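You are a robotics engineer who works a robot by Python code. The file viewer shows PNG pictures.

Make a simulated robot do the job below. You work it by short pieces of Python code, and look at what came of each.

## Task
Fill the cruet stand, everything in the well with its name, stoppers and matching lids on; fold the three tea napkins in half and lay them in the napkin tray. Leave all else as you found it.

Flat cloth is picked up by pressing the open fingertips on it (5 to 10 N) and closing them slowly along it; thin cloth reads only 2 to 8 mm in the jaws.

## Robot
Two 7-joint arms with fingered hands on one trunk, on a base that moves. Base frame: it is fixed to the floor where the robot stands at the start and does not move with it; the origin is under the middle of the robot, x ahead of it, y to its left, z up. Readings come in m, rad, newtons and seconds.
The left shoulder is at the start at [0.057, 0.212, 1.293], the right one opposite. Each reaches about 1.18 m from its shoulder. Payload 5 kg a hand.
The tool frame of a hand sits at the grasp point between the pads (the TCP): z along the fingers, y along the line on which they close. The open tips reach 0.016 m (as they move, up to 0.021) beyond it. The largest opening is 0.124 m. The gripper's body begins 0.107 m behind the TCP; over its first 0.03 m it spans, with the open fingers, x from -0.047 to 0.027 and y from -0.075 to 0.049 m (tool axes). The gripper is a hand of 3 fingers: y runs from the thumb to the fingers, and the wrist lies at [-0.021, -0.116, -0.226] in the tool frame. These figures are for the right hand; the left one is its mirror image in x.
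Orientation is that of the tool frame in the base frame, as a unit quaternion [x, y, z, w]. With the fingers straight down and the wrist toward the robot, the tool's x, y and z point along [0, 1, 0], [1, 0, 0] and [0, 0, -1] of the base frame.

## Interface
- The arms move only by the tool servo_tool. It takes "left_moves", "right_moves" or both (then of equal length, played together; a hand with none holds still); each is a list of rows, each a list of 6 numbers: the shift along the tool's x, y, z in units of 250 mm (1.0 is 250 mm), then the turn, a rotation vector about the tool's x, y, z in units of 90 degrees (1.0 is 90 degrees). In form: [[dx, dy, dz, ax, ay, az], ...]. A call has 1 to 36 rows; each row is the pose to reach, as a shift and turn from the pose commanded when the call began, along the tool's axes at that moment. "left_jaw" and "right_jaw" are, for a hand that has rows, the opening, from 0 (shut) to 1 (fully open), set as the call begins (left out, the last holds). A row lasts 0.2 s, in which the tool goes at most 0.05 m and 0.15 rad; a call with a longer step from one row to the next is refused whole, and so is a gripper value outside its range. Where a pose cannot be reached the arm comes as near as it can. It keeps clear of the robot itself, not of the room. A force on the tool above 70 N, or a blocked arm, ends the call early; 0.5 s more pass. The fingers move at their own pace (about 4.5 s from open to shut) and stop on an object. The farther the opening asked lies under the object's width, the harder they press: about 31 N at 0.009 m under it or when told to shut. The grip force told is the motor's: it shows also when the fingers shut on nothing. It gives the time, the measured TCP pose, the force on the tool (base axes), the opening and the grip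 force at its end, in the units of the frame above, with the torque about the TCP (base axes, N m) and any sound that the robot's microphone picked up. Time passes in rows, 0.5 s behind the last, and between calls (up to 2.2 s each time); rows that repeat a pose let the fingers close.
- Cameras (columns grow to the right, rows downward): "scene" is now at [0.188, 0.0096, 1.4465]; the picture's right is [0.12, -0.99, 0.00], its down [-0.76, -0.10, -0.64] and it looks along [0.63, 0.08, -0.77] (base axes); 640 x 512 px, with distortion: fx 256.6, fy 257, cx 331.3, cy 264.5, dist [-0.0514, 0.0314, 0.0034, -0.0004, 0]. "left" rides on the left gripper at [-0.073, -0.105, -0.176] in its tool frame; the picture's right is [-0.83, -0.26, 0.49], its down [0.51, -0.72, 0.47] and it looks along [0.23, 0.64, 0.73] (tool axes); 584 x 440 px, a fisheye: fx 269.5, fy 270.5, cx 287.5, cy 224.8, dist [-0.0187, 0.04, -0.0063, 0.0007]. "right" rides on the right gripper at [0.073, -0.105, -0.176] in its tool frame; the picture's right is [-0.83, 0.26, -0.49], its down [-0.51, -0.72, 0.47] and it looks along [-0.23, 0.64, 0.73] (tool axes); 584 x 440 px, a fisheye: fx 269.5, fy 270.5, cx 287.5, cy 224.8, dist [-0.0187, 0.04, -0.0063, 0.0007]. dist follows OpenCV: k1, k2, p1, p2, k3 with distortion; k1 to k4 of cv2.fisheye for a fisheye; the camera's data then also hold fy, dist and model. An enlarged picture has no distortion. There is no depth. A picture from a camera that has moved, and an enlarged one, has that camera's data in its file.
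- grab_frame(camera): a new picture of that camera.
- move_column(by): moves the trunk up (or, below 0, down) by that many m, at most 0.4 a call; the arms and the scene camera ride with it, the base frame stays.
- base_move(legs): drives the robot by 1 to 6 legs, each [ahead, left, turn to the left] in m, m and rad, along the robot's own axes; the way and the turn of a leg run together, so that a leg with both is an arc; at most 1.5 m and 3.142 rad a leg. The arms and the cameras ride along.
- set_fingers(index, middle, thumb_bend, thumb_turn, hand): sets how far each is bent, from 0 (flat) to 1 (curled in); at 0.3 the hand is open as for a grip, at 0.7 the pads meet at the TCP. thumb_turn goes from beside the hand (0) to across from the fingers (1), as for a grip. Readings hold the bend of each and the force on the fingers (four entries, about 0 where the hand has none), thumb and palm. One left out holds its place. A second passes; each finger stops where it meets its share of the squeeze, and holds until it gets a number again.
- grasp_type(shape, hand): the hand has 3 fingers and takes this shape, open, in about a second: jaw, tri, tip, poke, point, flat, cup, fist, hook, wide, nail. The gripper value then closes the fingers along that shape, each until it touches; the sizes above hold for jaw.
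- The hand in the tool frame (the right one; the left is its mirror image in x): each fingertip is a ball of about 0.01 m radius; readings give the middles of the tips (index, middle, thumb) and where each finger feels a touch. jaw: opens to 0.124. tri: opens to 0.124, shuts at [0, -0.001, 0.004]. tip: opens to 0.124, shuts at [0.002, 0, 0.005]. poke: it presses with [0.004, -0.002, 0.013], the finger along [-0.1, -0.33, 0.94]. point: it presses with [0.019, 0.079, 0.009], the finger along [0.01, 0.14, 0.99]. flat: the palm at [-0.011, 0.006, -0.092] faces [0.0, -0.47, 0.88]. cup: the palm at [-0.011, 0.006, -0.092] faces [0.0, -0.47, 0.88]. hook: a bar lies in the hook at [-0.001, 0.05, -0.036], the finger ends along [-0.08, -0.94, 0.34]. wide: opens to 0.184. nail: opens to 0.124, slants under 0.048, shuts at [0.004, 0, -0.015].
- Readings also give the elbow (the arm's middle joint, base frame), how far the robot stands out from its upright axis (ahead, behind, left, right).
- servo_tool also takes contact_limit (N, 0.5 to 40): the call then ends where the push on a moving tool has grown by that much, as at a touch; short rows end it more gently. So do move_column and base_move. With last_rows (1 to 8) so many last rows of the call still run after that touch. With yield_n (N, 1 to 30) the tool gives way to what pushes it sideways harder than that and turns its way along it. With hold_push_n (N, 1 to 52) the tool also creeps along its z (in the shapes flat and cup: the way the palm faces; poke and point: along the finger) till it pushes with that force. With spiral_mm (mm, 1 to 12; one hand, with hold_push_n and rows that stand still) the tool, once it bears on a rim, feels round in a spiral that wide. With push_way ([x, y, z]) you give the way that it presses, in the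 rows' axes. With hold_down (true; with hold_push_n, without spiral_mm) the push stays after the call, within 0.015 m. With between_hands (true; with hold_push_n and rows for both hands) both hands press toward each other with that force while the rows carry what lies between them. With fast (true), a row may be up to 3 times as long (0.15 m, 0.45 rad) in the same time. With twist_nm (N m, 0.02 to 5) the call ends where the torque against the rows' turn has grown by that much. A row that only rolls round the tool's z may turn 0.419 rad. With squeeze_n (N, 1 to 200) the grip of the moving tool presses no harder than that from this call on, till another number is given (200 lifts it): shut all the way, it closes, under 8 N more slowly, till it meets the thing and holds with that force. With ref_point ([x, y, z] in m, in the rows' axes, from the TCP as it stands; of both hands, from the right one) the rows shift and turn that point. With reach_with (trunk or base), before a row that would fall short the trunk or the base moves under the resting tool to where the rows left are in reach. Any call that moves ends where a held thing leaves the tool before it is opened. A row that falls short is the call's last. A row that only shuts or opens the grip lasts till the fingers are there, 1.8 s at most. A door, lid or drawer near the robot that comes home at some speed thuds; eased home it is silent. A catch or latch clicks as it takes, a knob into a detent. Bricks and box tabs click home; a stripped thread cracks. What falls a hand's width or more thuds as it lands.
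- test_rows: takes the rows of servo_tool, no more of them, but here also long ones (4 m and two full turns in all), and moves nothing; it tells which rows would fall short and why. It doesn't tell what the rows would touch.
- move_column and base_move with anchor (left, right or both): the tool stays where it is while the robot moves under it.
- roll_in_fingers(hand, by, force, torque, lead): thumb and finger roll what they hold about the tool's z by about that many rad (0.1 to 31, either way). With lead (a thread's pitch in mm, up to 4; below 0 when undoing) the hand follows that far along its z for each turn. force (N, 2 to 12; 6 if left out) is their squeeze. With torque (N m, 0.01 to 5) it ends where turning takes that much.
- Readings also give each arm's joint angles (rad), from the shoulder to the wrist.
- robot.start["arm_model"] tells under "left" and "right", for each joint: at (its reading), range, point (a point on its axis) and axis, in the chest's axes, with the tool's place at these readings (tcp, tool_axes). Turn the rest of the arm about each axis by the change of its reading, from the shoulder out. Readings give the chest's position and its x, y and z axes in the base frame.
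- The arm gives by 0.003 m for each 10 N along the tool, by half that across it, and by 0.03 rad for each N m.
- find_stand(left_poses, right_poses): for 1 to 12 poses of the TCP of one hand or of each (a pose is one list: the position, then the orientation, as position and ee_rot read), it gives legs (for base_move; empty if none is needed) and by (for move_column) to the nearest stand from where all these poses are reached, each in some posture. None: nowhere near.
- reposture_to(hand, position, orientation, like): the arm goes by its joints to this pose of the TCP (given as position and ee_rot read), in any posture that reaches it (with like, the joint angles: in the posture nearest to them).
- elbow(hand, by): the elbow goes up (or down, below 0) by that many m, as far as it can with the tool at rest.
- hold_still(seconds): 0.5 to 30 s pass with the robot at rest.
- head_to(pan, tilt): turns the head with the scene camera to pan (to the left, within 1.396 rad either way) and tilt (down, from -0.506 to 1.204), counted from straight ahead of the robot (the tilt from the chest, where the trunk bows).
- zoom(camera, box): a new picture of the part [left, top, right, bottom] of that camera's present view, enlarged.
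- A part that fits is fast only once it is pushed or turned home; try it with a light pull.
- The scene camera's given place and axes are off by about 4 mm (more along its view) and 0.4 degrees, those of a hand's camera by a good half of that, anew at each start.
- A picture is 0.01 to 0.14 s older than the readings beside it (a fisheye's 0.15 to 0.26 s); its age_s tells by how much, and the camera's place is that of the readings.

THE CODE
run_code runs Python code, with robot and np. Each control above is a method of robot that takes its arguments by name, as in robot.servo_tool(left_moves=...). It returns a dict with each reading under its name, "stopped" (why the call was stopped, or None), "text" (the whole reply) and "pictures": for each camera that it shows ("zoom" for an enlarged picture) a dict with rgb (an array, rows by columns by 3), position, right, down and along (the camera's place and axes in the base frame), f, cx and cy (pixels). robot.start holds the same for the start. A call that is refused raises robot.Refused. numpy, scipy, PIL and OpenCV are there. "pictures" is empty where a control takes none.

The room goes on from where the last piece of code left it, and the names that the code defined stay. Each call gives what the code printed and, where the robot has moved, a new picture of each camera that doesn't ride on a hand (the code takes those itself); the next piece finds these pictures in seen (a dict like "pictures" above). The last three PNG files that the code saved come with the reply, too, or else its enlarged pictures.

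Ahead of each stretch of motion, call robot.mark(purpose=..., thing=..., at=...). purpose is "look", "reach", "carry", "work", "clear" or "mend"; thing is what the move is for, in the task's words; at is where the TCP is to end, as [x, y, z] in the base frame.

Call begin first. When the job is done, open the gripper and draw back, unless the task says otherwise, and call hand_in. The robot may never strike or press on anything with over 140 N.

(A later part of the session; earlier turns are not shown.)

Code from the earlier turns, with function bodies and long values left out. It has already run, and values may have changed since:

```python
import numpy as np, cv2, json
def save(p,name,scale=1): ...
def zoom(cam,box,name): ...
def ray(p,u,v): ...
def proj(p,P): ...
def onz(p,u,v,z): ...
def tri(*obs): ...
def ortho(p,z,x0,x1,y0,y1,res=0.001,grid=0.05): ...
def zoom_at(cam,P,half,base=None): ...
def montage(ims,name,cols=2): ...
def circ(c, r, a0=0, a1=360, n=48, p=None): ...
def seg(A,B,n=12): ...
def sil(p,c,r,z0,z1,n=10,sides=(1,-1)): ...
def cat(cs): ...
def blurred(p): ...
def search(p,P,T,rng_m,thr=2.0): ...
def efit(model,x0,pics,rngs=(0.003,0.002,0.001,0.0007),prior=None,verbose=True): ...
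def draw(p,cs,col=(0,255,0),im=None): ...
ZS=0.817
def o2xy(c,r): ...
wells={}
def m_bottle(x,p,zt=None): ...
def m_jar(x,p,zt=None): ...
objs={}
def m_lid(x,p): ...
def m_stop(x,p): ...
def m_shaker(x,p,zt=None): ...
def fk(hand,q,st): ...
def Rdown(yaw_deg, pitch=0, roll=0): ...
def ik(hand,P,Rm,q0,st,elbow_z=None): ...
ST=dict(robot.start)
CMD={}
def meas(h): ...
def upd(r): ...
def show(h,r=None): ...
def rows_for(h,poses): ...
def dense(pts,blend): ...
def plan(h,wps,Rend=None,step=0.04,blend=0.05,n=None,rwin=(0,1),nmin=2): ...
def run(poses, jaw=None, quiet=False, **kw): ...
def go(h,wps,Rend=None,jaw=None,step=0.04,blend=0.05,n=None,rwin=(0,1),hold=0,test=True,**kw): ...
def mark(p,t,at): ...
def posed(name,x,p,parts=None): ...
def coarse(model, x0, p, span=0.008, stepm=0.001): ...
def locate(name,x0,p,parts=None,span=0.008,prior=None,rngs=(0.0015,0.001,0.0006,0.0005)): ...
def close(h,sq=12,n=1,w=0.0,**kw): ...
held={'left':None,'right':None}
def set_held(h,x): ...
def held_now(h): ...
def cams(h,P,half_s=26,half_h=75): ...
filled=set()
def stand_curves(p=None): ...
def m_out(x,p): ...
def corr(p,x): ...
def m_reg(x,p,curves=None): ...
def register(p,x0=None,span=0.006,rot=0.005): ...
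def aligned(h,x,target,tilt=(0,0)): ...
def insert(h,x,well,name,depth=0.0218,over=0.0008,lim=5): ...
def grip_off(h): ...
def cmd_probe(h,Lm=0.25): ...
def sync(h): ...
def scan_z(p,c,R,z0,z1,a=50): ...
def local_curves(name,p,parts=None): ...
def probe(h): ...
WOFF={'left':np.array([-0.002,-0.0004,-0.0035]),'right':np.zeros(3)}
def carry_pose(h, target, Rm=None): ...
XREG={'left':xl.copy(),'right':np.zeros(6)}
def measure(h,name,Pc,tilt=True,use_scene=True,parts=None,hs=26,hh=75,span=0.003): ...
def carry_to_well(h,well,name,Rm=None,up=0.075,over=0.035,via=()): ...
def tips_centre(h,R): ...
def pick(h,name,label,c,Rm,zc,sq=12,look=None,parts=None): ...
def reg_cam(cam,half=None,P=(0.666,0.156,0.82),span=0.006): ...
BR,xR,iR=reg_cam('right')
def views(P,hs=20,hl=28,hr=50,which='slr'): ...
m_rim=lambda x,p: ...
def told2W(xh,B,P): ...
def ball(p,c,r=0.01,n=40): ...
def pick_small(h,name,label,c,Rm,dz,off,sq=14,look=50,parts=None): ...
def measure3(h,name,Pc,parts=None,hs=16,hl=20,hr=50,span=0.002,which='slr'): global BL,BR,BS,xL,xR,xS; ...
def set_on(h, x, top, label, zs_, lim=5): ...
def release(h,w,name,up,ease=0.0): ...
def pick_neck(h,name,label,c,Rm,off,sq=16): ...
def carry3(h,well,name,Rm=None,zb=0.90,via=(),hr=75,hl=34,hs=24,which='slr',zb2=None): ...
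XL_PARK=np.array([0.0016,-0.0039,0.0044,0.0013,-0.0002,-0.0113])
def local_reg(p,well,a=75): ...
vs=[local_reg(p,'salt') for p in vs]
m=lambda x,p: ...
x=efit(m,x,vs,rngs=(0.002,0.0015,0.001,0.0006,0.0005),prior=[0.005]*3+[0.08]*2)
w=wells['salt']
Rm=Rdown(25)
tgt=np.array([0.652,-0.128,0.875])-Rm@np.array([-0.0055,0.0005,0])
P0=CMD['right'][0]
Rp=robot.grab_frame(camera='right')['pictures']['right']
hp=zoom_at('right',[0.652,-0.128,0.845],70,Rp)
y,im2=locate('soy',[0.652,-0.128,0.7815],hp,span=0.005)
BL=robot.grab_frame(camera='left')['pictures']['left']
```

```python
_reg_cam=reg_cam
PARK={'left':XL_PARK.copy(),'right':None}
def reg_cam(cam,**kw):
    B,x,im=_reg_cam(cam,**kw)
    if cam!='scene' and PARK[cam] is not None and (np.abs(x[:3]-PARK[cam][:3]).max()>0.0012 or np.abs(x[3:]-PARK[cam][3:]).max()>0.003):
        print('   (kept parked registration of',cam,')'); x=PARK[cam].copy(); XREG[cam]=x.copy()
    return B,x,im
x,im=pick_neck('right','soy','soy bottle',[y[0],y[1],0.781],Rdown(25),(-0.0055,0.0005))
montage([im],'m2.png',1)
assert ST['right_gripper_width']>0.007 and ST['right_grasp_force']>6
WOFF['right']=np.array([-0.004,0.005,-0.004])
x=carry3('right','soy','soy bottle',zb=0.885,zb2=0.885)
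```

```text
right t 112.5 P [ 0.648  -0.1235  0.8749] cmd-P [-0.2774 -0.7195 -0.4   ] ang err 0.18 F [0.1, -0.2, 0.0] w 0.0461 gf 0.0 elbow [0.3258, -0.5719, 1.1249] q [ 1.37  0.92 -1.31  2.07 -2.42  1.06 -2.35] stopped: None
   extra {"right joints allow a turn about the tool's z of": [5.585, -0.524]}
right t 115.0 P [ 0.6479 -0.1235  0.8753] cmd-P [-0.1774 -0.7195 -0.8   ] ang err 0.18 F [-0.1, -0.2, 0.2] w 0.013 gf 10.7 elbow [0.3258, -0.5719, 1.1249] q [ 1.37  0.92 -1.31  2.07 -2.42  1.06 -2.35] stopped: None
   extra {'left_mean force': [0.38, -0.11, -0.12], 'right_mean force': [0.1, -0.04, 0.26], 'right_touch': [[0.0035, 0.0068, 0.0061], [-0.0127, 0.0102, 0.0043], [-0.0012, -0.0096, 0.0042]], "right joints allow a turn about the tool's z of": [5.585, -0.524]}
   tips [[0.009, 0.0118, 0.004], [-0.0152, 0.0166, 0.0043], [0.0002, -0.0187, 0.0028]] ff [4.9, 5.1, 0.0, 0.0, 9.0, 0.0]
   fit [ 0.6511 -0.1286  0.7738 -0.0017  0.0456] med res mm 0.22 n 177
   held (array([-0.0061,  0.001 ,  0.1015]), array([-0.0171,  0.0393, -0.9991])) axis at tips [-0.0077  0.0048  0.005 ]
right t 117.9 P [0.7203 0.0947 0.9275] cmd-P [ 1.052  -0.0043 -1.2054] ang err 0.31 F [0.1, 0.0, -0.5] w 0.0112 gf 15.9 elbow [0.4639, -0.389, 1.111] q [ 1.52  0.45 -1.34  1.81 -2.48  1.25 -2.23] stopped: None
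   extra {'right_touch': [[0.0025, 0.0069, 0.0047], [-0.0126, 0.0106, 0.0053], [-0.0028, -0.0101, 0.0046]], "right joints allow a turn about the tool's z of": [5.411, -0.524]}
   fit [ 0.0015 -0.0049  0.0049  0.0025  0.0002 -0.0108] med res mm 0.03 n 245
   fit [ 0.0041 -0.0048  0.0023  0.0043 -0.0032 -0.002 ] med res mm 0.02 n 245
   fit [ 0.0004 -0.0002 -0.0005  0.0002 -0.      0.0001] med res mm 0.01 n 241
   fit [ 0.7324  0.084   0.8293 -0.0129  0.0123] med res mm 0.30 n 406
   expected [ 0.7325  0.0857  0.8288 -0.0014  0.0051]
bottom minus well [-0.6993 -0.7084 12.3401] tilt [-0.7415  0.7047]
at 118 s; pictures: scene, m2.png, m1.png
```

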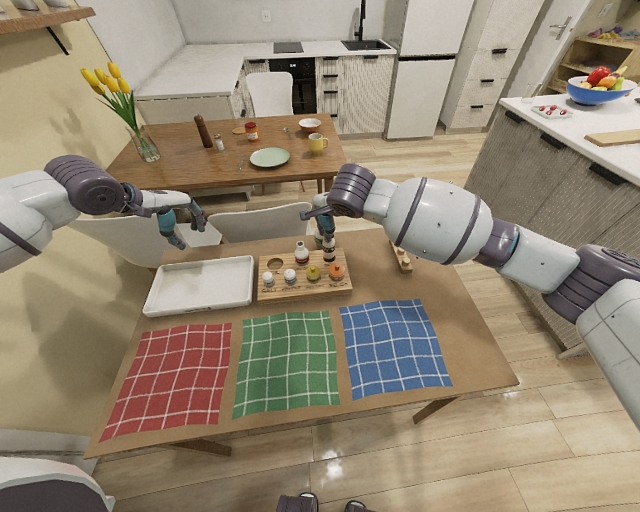

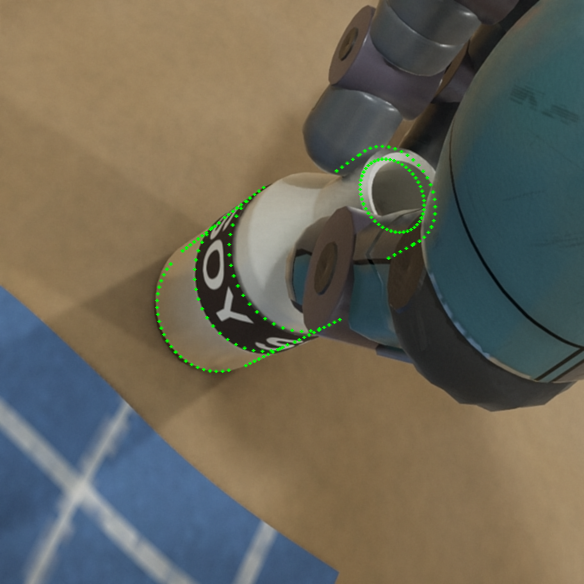

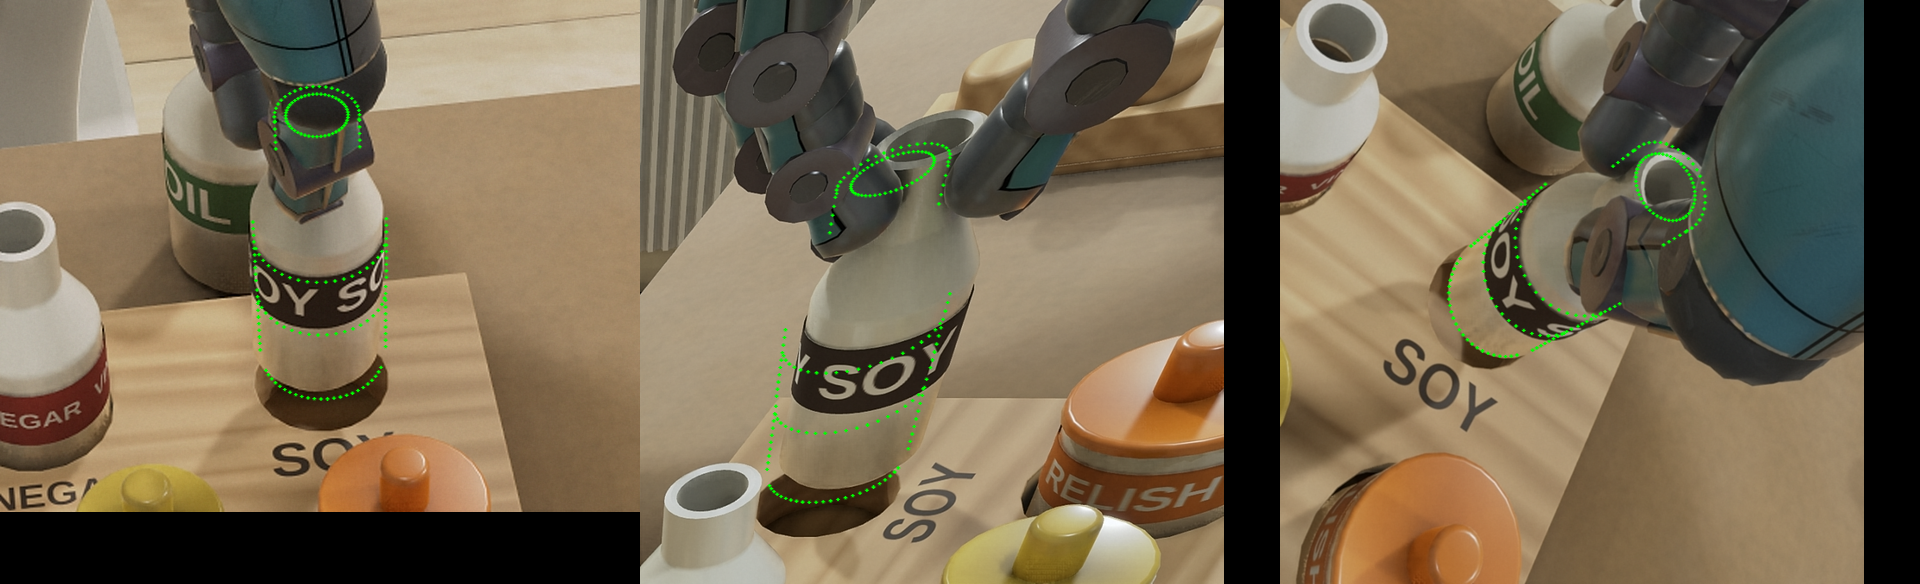

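```python
held['right']=(np.array([-0.006,-0.001,0.094]),np.array([0,0,-1.]))
xs=held_now('right'); x0=xs.copy(); x0[:3]=told2W(xR,BR,xs[:3]); print(x0)
vs=views([*wells['soy'][:2],0.875],24,34,75); m=lambda x,p:posed('soy',x,p)
x=efit(m,x0,vs,rngs=(0.003,0.002,0.0015,0.001,0.0006,0.0005),prior=[0.005]*3+[0.08]*2)
print('bottom minus well',(x[:3]-[*wells['soy'][:2],ZS])*1000,'tilt',np.degrees(x[3:]))
montage([draw(p,m(x,p)) for p in vs],'m1.png',3)
```

```text
[ 0.7304  0.0849  0.8362 -0.0003 -0.0377]
   fit [ 0.7287  0.0849  0.837   0.0148 -0.0073] med res mm 0.24 n 505
bottom minus well [-4.4771  0.1184 20.0234] tilt [ 0.8498 -0.4167]
at 118 s; pictures: m1.png
```

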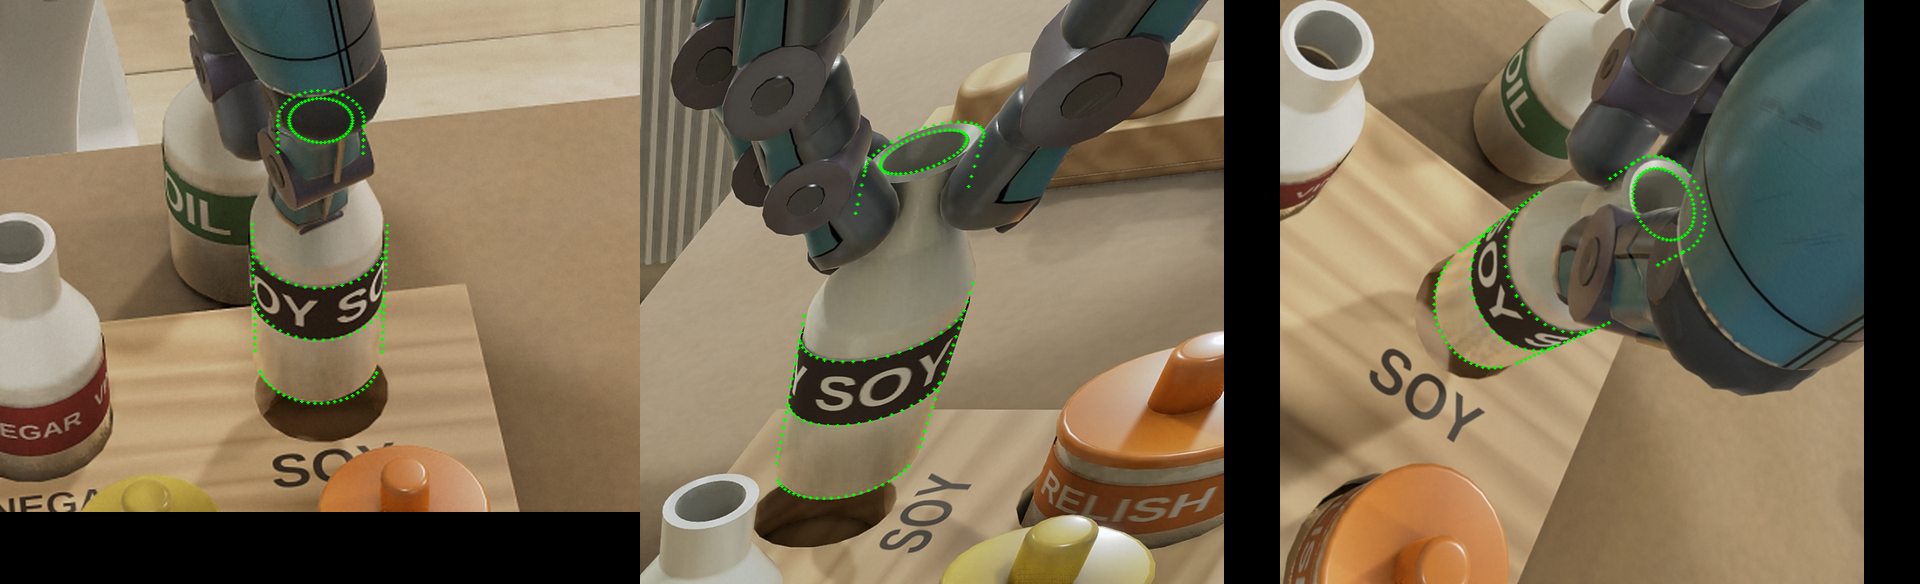

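```python
r=insert('right',x,'soy','soy bottle',depth=0.020,over=0.0005)
```

```text
right t 120.3 P [0.7265 0.0953 0.8868] cmd-P [ 0.0116  0.669  -1.0912] ang err 0.28 F [-0.1, -0.3, -0.2] w 0.0112 gf 16.1 elbow [0.4601, -0.3821, 1.096] q [ 1.48  0.44 -1.38  1.76 -2.53  1.21 -2.24] stopped: None
   extra {'right_touch': [[0.0014, 0.0067, 0.0048], [-0.0135, 0.0101, 0.0049], [-0.0031, -0.01, 0.0044]], "right joints allow a turn about the tool's z of": [5.411, -0.524]}
   depth reached mm 19.40880347689444 ff [8.5, 9.2, 0.1, 0.0, 13.7, 0.0]
at 120 s; pictures: scene
```

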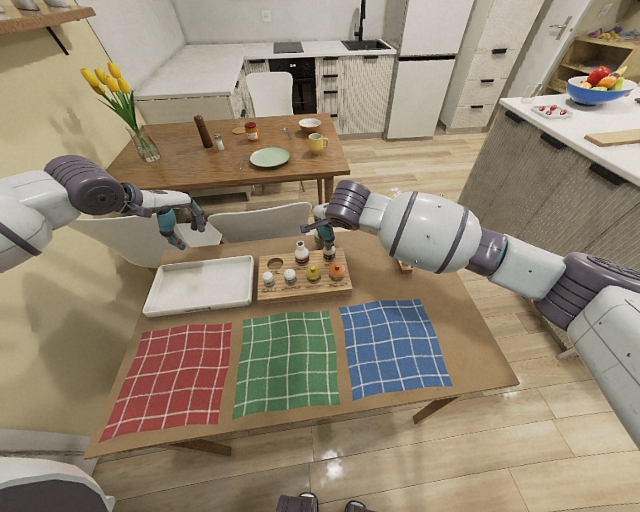

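```python
release('right',0.046,'soy bottle',0.05); filled.add('soy')
Rm=Rdown(25); tgt=np.array([0.8145,0.127,0.875])-Rm@np.array([-0.006,0.0,0]); P0=CMD['right'][0]
mark('reach','oil bottle',tgt)
go('right',[P0+[0,0,0.055],tgt+[0,0,0.067],tgt+[0,0,0.048]],Rm,blend=0.03,step=0.03,rwin=(0.25,0.9))
BL,xL,iL=reg_cam('left',span=0.003); BR,xR,iR=reg_cam('right'); BS,xS,iS=reg_cam('scene')
vs=views([0.8185,0.122,0.835],24,32,72); m=lambda x,p:posed('oil',x,p)
xo_=efit(m,[0.8185,0.122,0.7845],vs,rngs=(0.002,0.0015,0.001,0.0006))
def W2told(xh,B,P): return np.array(P)-xh[:3]-np.cross(xh[3:],np.array(P)-B['position'])
y=W2told(xR,BR,xo_); print(y)
montage([draw(p,m(xo_,p)) for p in vs],'m1.png',3)
```

```text
released right 0.0443 [0.2, -0.1, 0.1] None
right t 123.8 P [0.812  0.1326 0.9238] cmd-P [-0.0357 -0.1622 -0.8   ] ang err 0.23 F [0.0, -0.2, 0.4] w 0.0443 gf 0.0 elbow [0.4938, -0.3171, 1.1268] q [ 1.57  0.3  -1.33  1.47 -2.37  1.16 -2.39] stopped: None
   extra {"right joints allow a turn about the tool's z of": [2.443, -0.524]}
   fit [ 0.0016 -0.0044  0.0045  0.0023  0.0008 -0.0109] med res mm 0.01 n 218
   fit [ 0.0025 -0.0045  0.0023  0.0034 -0.0016 -0.0002] med res mm 0.20 n 216
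   fit [ 0.0005 -0.0002 -0.0005  0.0002 -0.      0.0001] med res mm 0.01 n 216
   fit [0.8185 0.1219 0.7845] med res mm 0.15 n 512
[0.8155 0.1254 0.7821]
at 124 s; pictures: scene, m1.png
```

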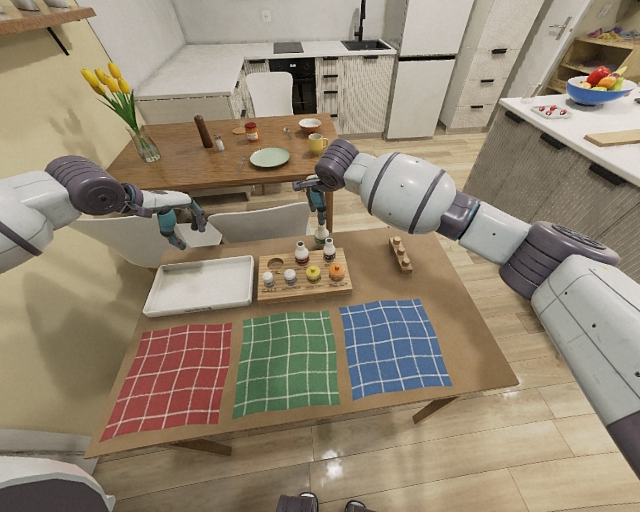

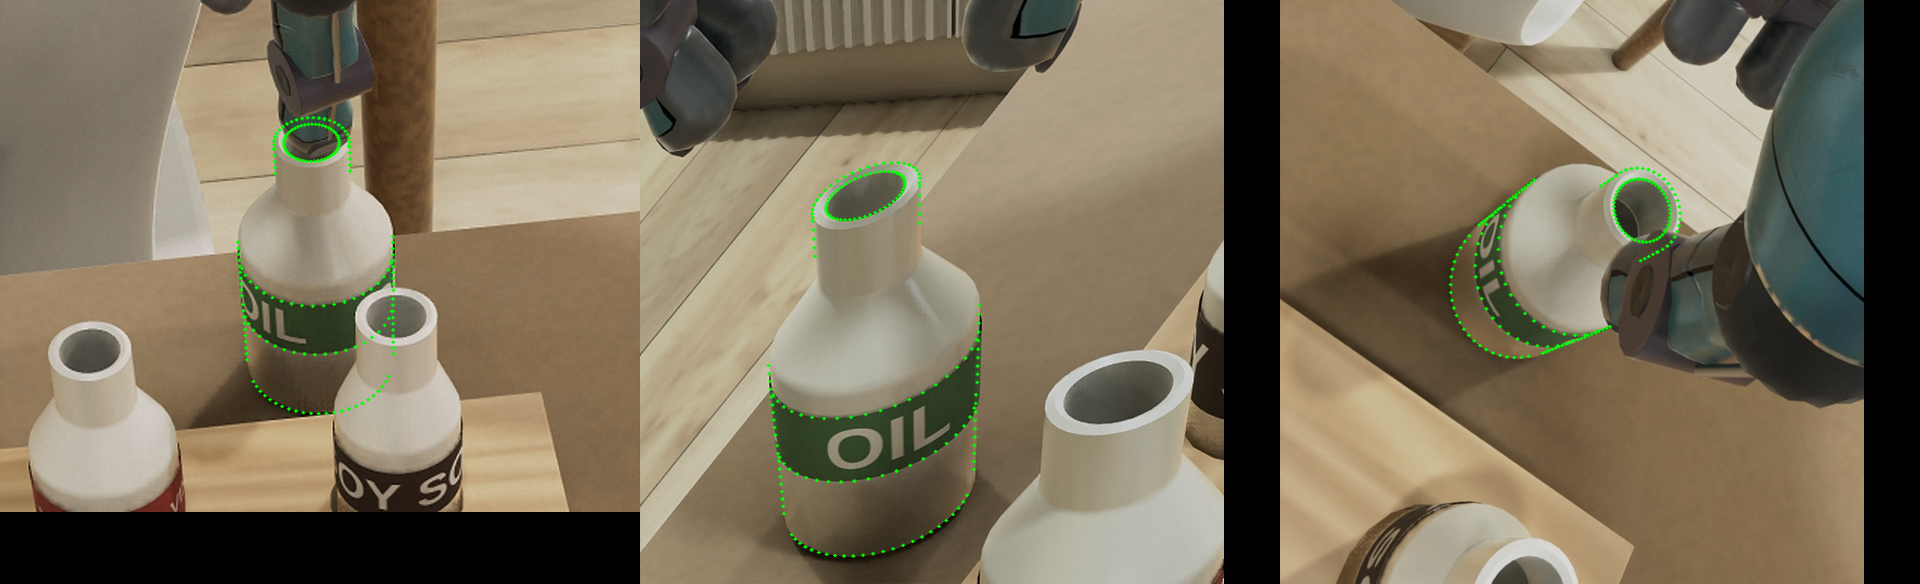

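```python
x,im=pick_neck('right','oil','oil bottle',[y[0],y[1],0.7815],Rdown(25),(-0.006,0.0))
montage([im],'m2.png',1)
assert ST['right_gripper_width']>0.007 and ST['right_grasp_force']>6
held['right']=(np.array([-0.006,-0.0005,meas('right')[0][2]-0.7815]),np.array([0,0,-1.]))
WOFF['right']=np.array([-0.005,0.007,-0.004])
x=carry3('right','oil','oil bottle',Rm=Rdown(25),zb=0.865,via=[[0.775,0.245,0.96]],zb2=0.865,hl=42)
```

```text
right t 125.1 P [0.8135 0.1315 0.8745] cmd-P [-0.5305 -0.6674  0.5   ] ang err 0.20 F [0.3, -0.2, 0.1] w 0.0443 gf 0.0 elbow [0.4861, -0.314, 1.1061] q [ 1.52  0.29 -1.36  1.43 -2.41  1.09 -2.39] stopped: None
   extra {"right joints allow a turn about the tool's z of": [2.269, -0.349]}
right t 127.6 P [0.8134 0.1314 0.8736] cmd-P [-0.4305 -0.5674  1.4   ] ang err 0.20 F [-0.1, 0.1, 0.0] w 0.013 gf 11.8 elbow [0.4861, -0.314, 1.1061] q [ 1.52  0.29 -1.36  1.43 -2.41  1.09 -2.39] stopped: None
   extra {'left_mean force': [0.54, -0.1, -0.19], 'right_mean force': [0.2, 0.07, 0.16], 'right_touch': [[0.0036, 0.0079, 0.0043], [-0.0123, 0.0106, 0.0051], [-0.0024, -0.0103, 0.0043]], "right joints allow a turn about the tool's z of": [2.269, -0.349]}
   tips [[0.0094, 0.0103, 0.0043], [-0.0161, 0.0167, 0.0049], [0.001, -0.0188, 0.0024]] ff [5.2, 4.5, 0.0, 0.1, 8.5, 0.0]
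   fit [ 0.8143  0.1248  0.7813 -0.0015  0.0282] med res mm 0.13 n 173
   held (array([-0.0063, -0.0019,  0.0923]), array([-0.0117,  0.0245, -0.9996])) axis at tips [-0.0073  0.0003  0.005 ]
right t 130.1 P [0.6792 0.2657 0.9173] cmd-P [ 0.5296 -0.1166 -0.2   ] ang err 0.13 F [0.1, 0.0, -0.8] w 0.0104 gf 16.3 elbow [0.4959, -0.235, 1.103] q [ 1.53  0.12 -1.41  1.63 -2.54  1.35 -2.1 ] stopped: None
   extra {'right_touch': [[0.0021, 0.0056, 0.0041], [-0.0131, 0.01, 0.0047], [-0.0023, -0.0105, 0.0044]], "right joints allow a turn about the tool's z of": [2.443, -0.698]}
   fit [ 0.0015 -0.0055  0.0042  0.0028 -0.0011 -0.0106] med res mm 0.33 n 218
   (kept parked registration of left )
   fit [ 0.0039 -0.0067  0.0022  0.0071 -0.0039 -0.0006] med res mm 0.16 n 192
   fit [ 0.0006  0.     -0.0011 -0.     -0.0002  0.    ] med res mm 0.10 n 204
   fit [0.6835 0.255  0.8281 0.0174 0.03  ] med res mm 0.14 n 499
   expected [ 0.6864  0.2551  0.8277 -0.0011 -0.0017]
bottom minus well [-3.3378  2.1083 11.1218] tilt [0.9993 1.7216]
at 130 s; pictures: scene, m2.png, m1.png
```

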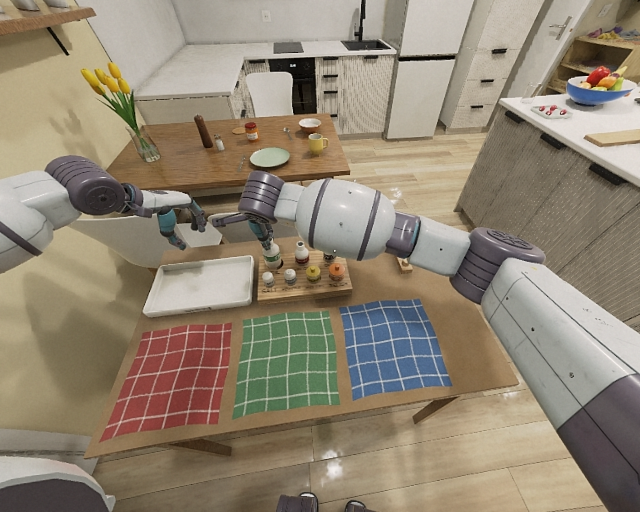

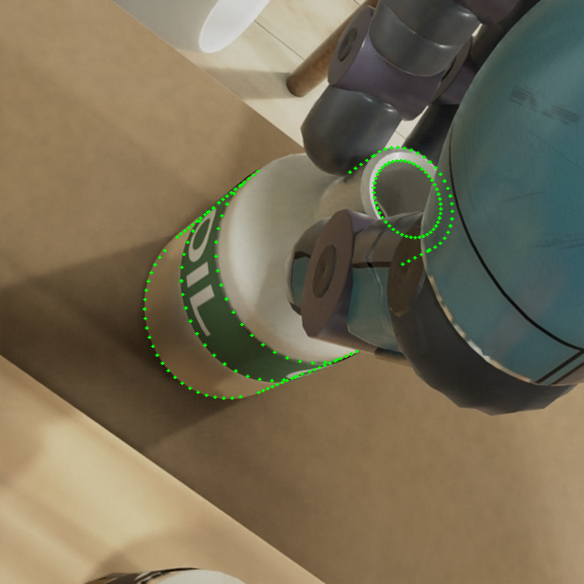

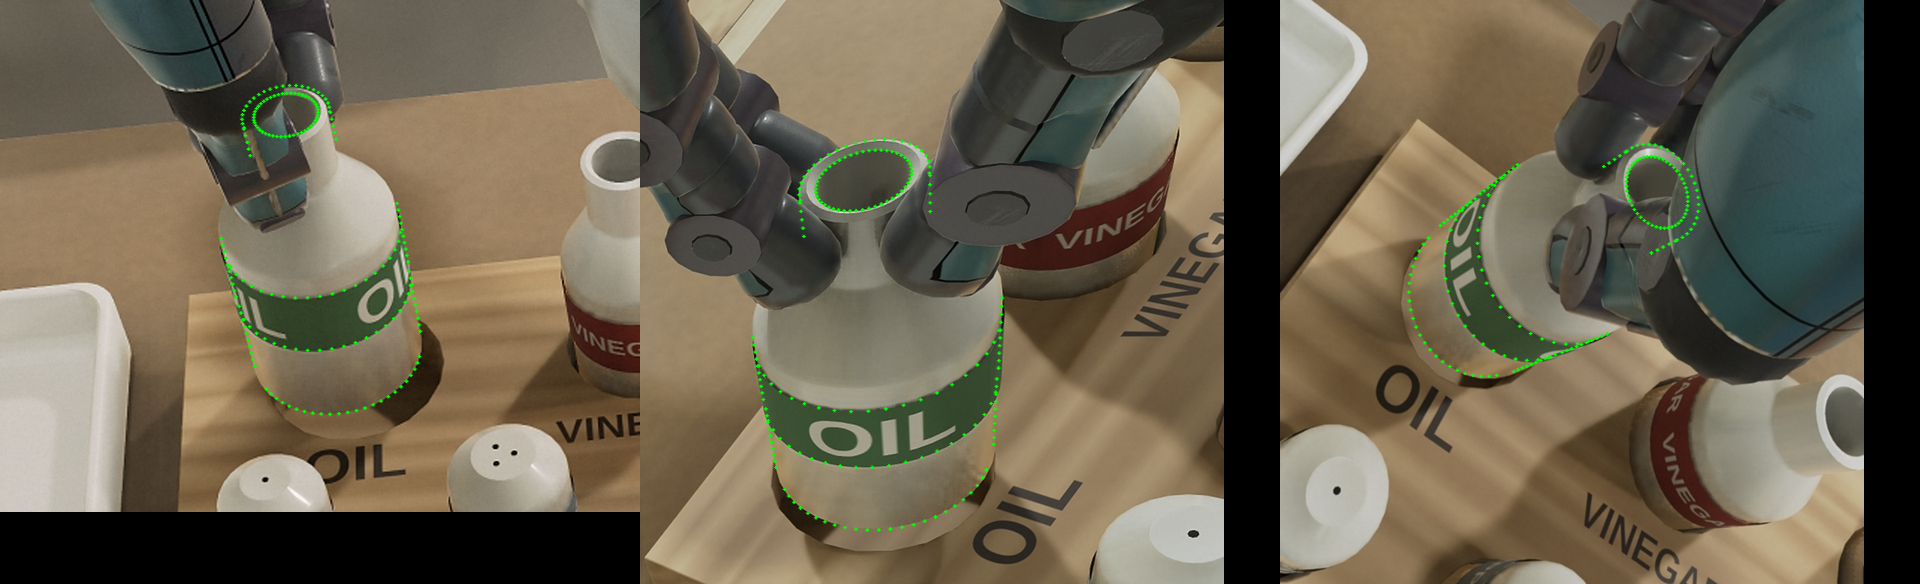

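```python
r=insert('right',x,'oil','oil bottle',depth=0.020,over=0.0008)
```

```text
right t 132.3 P [0.6801 0.265  0.8858] cmd-P [ 0.2035  0.0794 -0.845 ] ang err 0.26 F [-0.1, 0.4, -0.1] w 0.0104 gf 16.1 elbow [0.4919, -0.2331, 1.0921] q [ 1.51  0.12 -1.45  1.61 -2.59  1.32 -2.09] stopped: None
   extra {'right_touch': [[0.002, 0.0062, 0.0035], [-0.0128, 0.0106, 0.0049], [-0.0016, -0.0092, 0.0035]], "right joints allow a turn about the tool's z of": [2.269, -0.698]}
   depth reached mm 19.95498949857666 ff [8.0, 10.4, 0.1, 0.0, 13.7, 0.0]
at 132 s; pictures: scene
```

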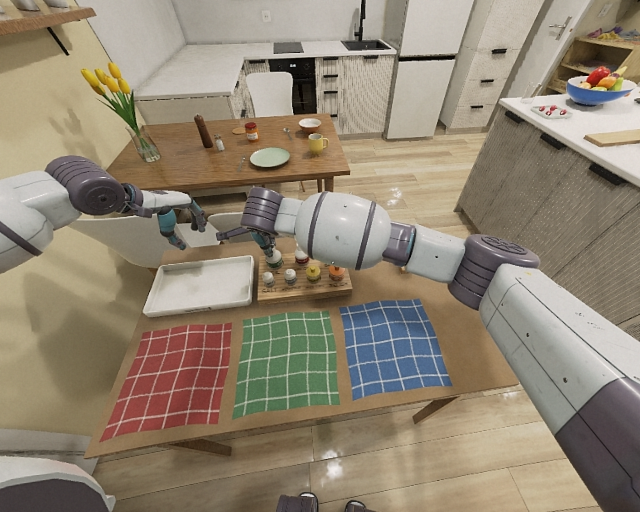

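```python
release('right',0.044,'oil bottle',0.06); filled.add('oil')
RS=Rdown(-28); SOFF=np.array([-0.006,0.0,0]); tgt=np.array([0.8405,-0.136,0.819])-RS@SOFF; P0=CMD['right'][0]
mark('reach','stopper',tgt)
go('right',[P0+[0,0,0.06],tgt+[0,0,0.125],tgt+[0,0,0.048]],RS,blend=0.04,rwin=(0.12,0.85))
Rp=robot.grab_frame(camera='right')['pictures']['right']
BL,xL,iL=reg_cam('left',span=0.003); BS,xS,iS=reg_cam('scene')
hp=zoom_at('right',[0.83,-0.14,0.812],55,Rp)
y,im2=locate('stop',[0.8405,-0.136,0.8015],hp,span=0.005,prior=[0.01,0.01,0.0007])
m_mouth=lambda x,p:[circ(x[:3],0.0117,80,280,24,p),circ(x[:3],0.0086)]
MOUTH={}; ims=[]
for k in ('oil','vinegar','soy'):
    vs=views([*wells[k][:2],0.89],hs=14,hl=20,which='sl')
    MOUTH[k]=efit(m_mouth,[*wells[k][:2],0.8945],vs,rngs=(0.002,0.0012,0.0007,0.0005)); print(k,(MOUTH[k][:2]-wells[k][:2])*1000)
    ims+=[draw(p,m_mouth(MOUTH[k],p)) for p in vs]
montage([im2,Rp],'m2.png'); montage(ims[0::2]+ims[1::2],'m1.png',3)
```

```text
released right 0.0432 [0.2, -0.1, -0.2] None
right t 137.5 P [ 0.8432 -0.1309  0.8663] cmd-P [0.1168 0.1977 0.7   ] ang err 0.28 F [0.3, 0.0, -0.2] w 0.0432 gf 0.1 elbow [0.4389, -0.428, 1.1] q [ 1.46  0.54 -1.27  1.53 -2.63  1.49 -1.71] stopped: None
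   extra {"right joints allow a turn about the tool's z of": [2.269, -1.047]}
   fit [ 0.0016 -0.0045  0.0041  0.0013 -0.0002 -0.0111] med res mm 0.03 n 195
   fit [ 0.0005  0.0001 -0.0008  0.     -0.0001 -0.    ] med res mm 0.00 n 189
   fit [ 0.8418 -0.1333  0.7967] med res mm 0.06 n 48
   fit [0.6877 0.2534 0.8946] med res mm 0.09 n 144
oil [0.8755 0.4386]
   fit [0.7101 0.1684 0.8945] med res mm 0.11 n 144
vinegar [ 0.1099 -0.4113]
   fit [0.7344 0.0845 0.8943] med res mm 0.14 n 144
soy [ 1.2362 -0.2322]
at 137 s; pictures: scene, m2.png, m1.png
```

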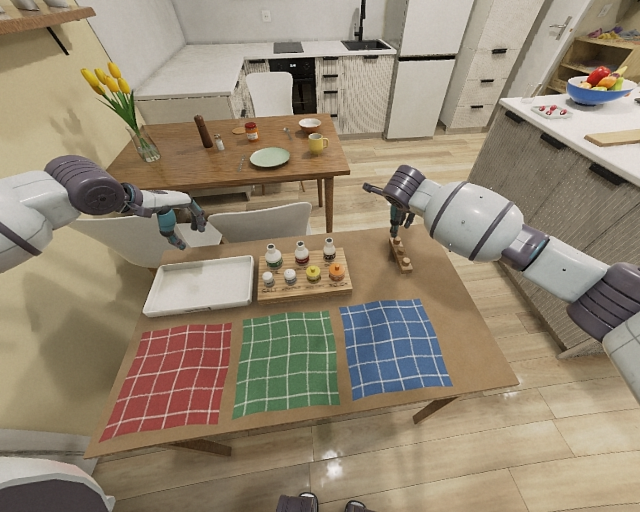

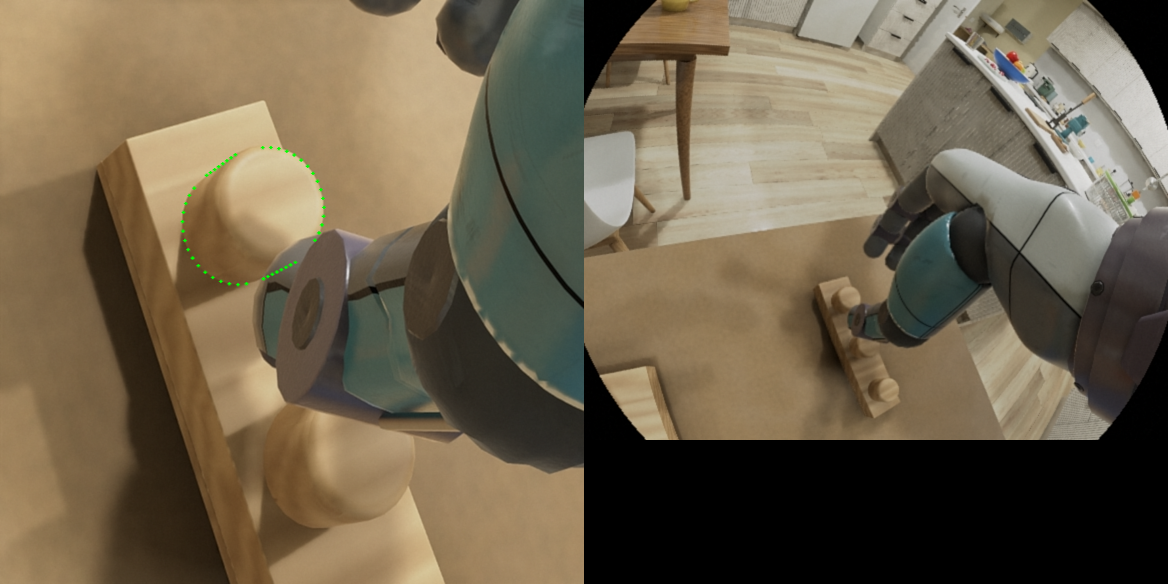

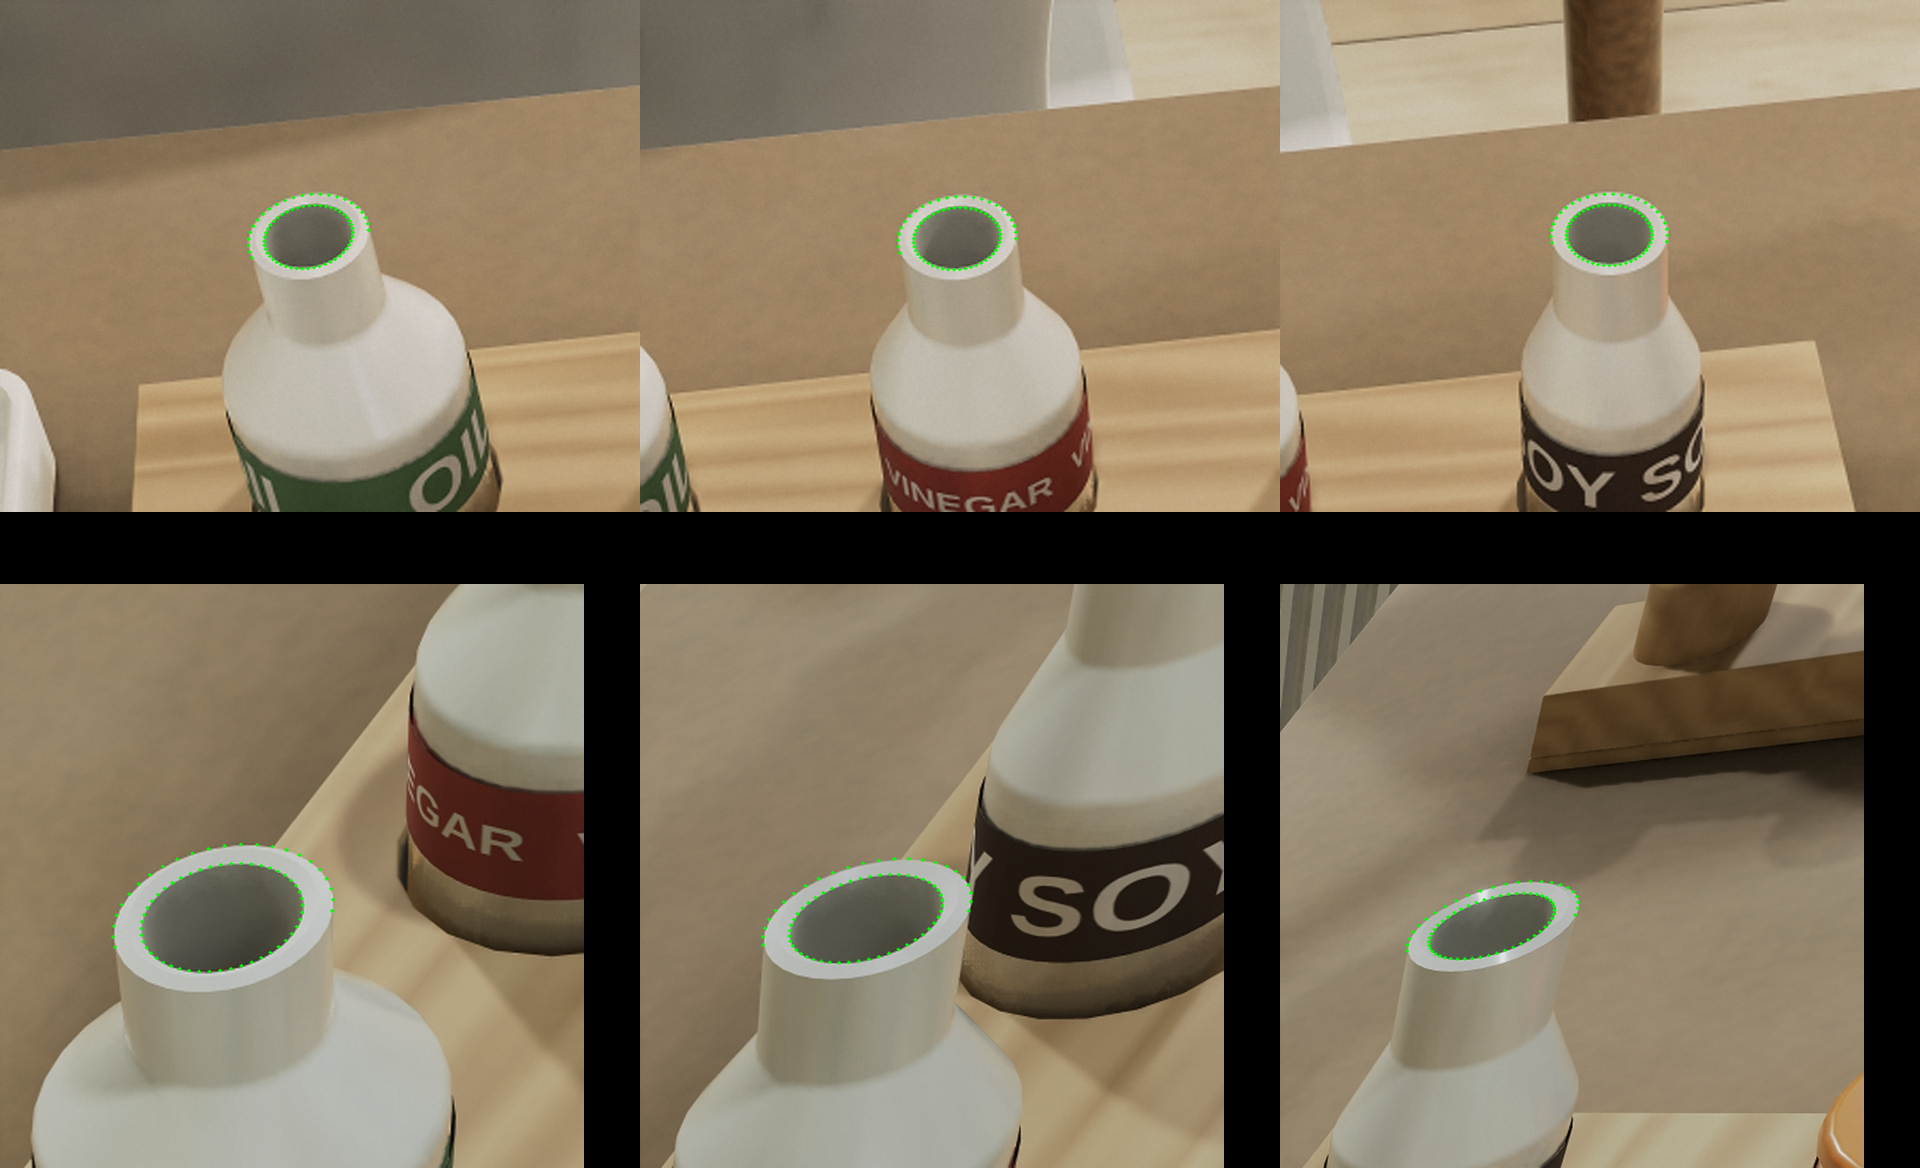

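```python
def m_rack(x,p):
    a=np.array([np.cos(x[4]),np.sin(x[4]),0]); b=np.array([-a[1],a[0],0]); c=np.array([x[0],x[1],x[5]])
    C=[c+a*x[2]-b*x[3],c-a*x[2]-b*x[3],c-a*x[2]+b*x[3],c+a*x[2]+b*x[3]]
    return [seg(C[i],C[(i+1)%4],30 if i%2==0 else 12) for i in range(4)]
vs=views([0.796,-0.151,0.81],hs=24,hl=36,which='sl')
xr=efit(m_rack,[0.7961,-0.151,0.0745,0.018,np.radians(15),0.804],vs,rngs=(0.003,0.002,0.001,0.0006))
im=[draw(p,m_rack(xr,p)) for p in vs]
STOP={}
for k in ('s1','s2','s3'):
    STOP[k]=efit(m_stop,objs[k],vs,rngs=(0.002,0.001,0.0006),prior=[0.003]*5)
    im=[draw(p,m_stop(STOP[k],p),(255,0,0),im=i) for p,i in zip(vs,im)]
hp2=zoom_at('right',[0.80,-0.15,0.805],80,Rp)
rack_cv=lambda p:m_rack(xr,p)+[c for k in STOP for c in m_stop(STOP[k],p)]
xk=efit(lambda x,p:m_reg(x,p,rack_cv),[0.003,-0.003,0.003,0,0,0],[hp2],rngs=(0.003,0.002,0.001,0.0006),prior=[0.005]*3+[0.005]*3)
for k in STOP: print(k,W2told(xk,Rp,[*STOP[k][:2],STOP[k][3]]))
montage(im+[draw(corr(hp2,xk),rack_cv(corr(hp2,xk)))],'m1.png',3)
```

```text
fit [ 0.7981 -0.1517  0.0741  0.0177  0.2591  0.8024] med res mm 0.10 n 163
   fit [ 0.7498 -0.1641  0.0123  0.8016  0.8234] med res mm 0.16 n 85
   fit [ 0.7976 -0.1512  0.0123  0.8016  0.8234] med res mm 0.13 n 85
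   fit [ 0.8456 -0.1386  0.0124  0.8017  0.8234] med res mm 0.20 n 85
   fit [-0.0007 -0.004   0.0061 -0.0024 -0.0151  0.001 ] med res mm 0.09 n 190
s1 [ 0.7468 -0.1595  0.7957]
s2 [ 0.7945 -0.1467  0.795 ]
s3 [ 0.8426 -0.1341  0.7944]
at 137 s; pictures: m1.png
```

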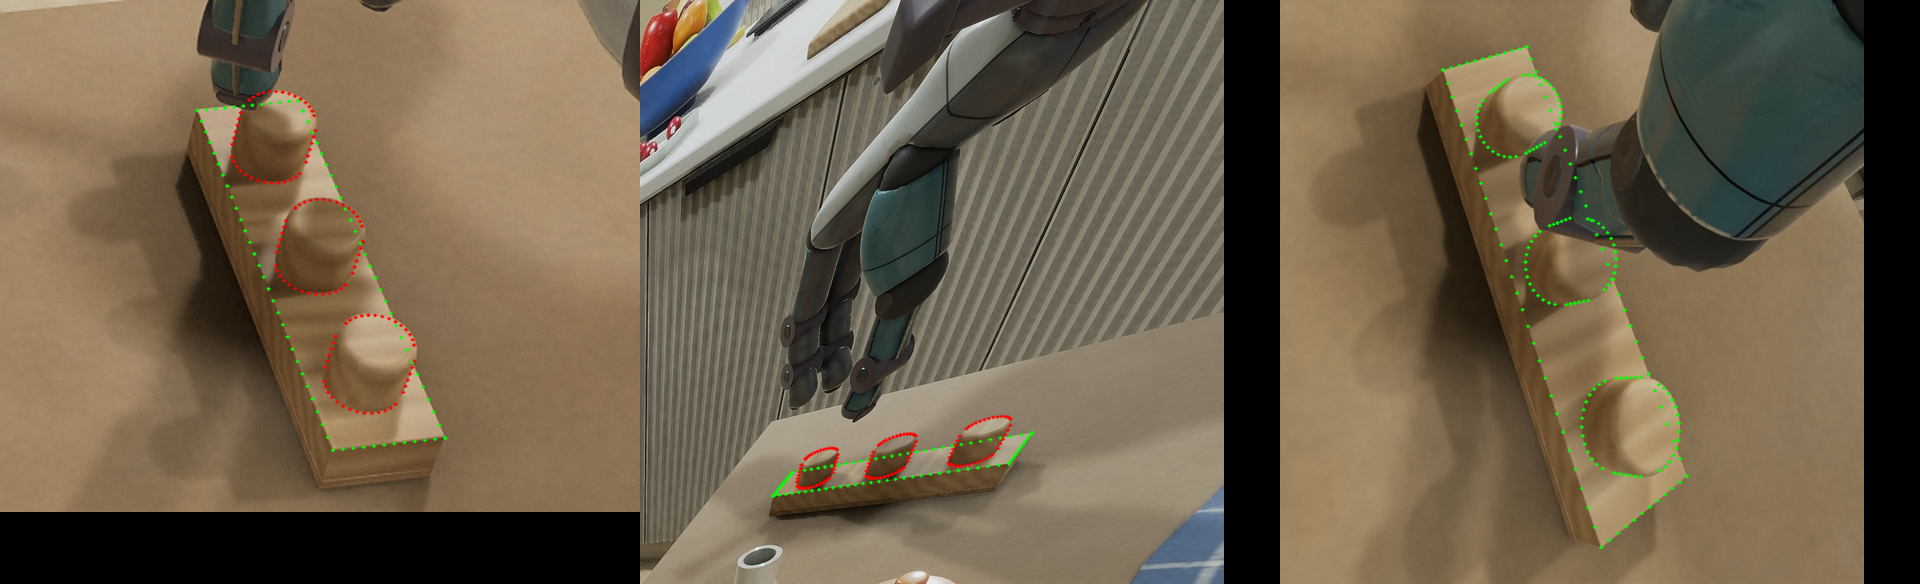

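```python
P,Rm=meas('right'); d0=np.array([0.003,-0.0045,0.004]); T=[P+Rm@np.array(t)+d0 for t in ST['right_fingertips']]
vs=views(np.mean(T,0)-[0,0,0.012],hs=18,hl=16,which='sl')
montage([draw(p,[ball(p,t) for t in T]) for p in vs],'m1.png',2)
xk=efit(lambda x,p:m_reg(x,p,rack_cv),[0.003,-0.003,0.003,0.003,-0.003,-0.002],[hp2],rngs=(0.003,0.002,0.001,0.0006),prior=[0.002]*3+[0.0004]*3)
for k in STOP: print(k,W2told(xk,Rp,[*STOP[k][:2],STOP[k][3]]))
```

```text
fit [ 0.0028 -0.0053  0.0066  0.003  -0.0031 -0.0022] med res mm 0.13 n 193
s1 [ 0.7466 -0.1596  0.7955]
s2 [ 0.7943 -0.1466  0.7953]
s3 [ 0.8423 -0.1339  0.7952]
at 137 s; pictures: m1.png
```

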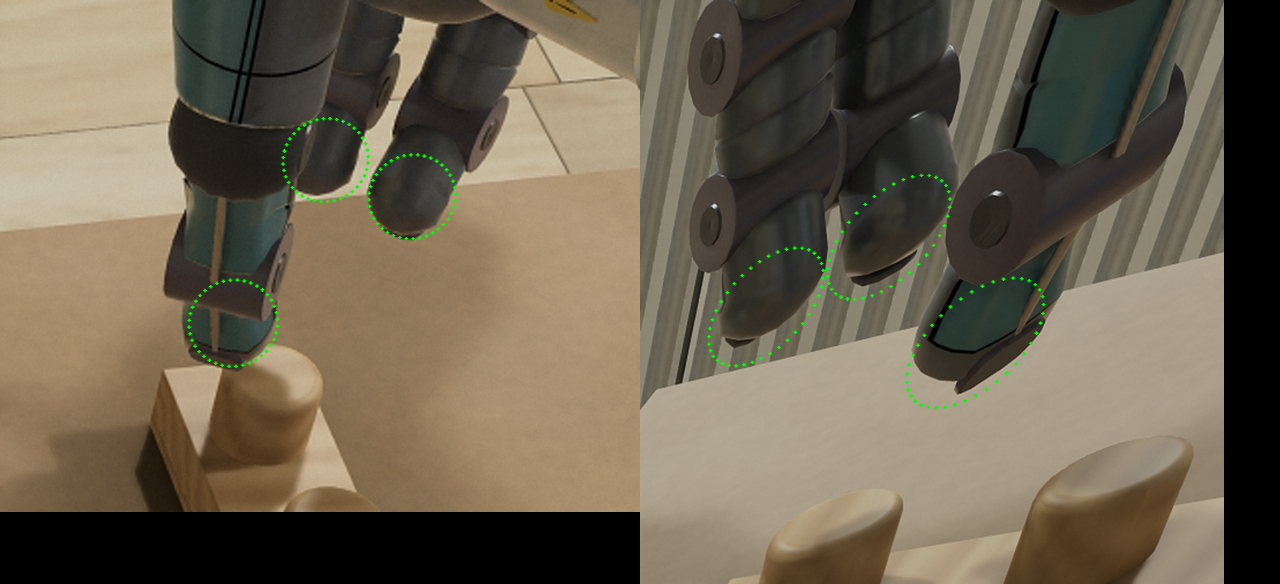

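```python
def grab_stop(c,sq=18):
    h='right'; sync(h); tgt=np.array([c[0],c[1],c[2]+0.0175])-RS@SOFF
    mark('reach','stopper',tgt)
    go(h,[tgt+[0,0,0.028],tgt],RS,step=0.015,blend=0.015)
    close(h,sq); probe(h)
    held[h]=(np.array([-0.0062,0.0,meas(h)[0][2]-c[2]]),np.array([0,0,-1.]))
grab_stop([0.8421,-0.1337,0.7965])
assert ST['right_gripper_width']>0.007 and ST['right_grasp_force']>6
mark('carry','stopper',[0.684,0.265,0.909])
go('right',[CMD['right'][0]+[0,0,0.03]],n=4,test=False)
BL=robot.grab_frame(camera='left')['pictures']['left']; BR=robot.grab_frame(camera='right')['pictures']['right']
vs=views([0.8456,-0.1386,0.825],hs=16,hl=16,hr=55)
montage(vs,'m1.png',3)
```

```text
right t 139.1 P [ 0.8447 -0.1288  0.8147] cmd-P [ 0.2168  0.3977 -0.7   ] ang err 0.15 F [0.1, -0.3, 0.0] w 0.0432 gf 0.0 elbow [0.433, -0.417, 1.077] q [ 1.41  0.51 -1.28  1.47 -2.68  1.42 -1.7 ] stopped: None
   extra {"right joints allow a turn about the tool's z of": [1.92, -1.047]}
right t 141.2 P [ 0.8451 -0.1284  0.8151] cmd-P [-0.1832 -0.0023 -1.1   ] ang err 0.15 F [2.0, 0.7, 2.0] w 0.0133 gf 18.0 elbow [0.433, -0.417, 1.077] q [ 1.41  0.51 -1.28  1.47 -2.68  1.42 -1.69] stopped: None
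   extra {'left_mean force': [0.8, 0.09, -0.03], 'right_mean force': [0.43, 0.1, 0.57], 'right_touch': [None, [-0.0154, 0.0119, 0.0059], [-0.002, -0.0069, 0.0037]], "right joints allow a turn about the tool's z of": [1.92, -1.047]}
   tips [[0.0073, 0.0051, 0.0016], [-0.0158, 0.0188, 0.005], [0.0045, -0.0113, 0.0021]] ff [0.0, 9.0, 0.0, 0.0, 9.6, 0.1]
right t 142.5 P [ 0.8446 -0.1287  0.8451] cmd-P [-0.0157  0.3465 -0.6972] ang err 0.18 F [-0.3, 0.2, 0.0] w 0.0104 gf 18.6 elbow [0.4371, -0.422, 1.09] q [ 1.44  0.53 -1.27  1.5  -2.65  1.46 -1.7 ] stopped: None
   extra {'right_touch': [None, [-0.0146, 0.0115, 0.0043], [-0.0007, -0.0069, 0.0032]], "right joints allow a turn about the tool's z of": [2.094, -1.047]}
at 142 s; pictures: scene, m1.png
```

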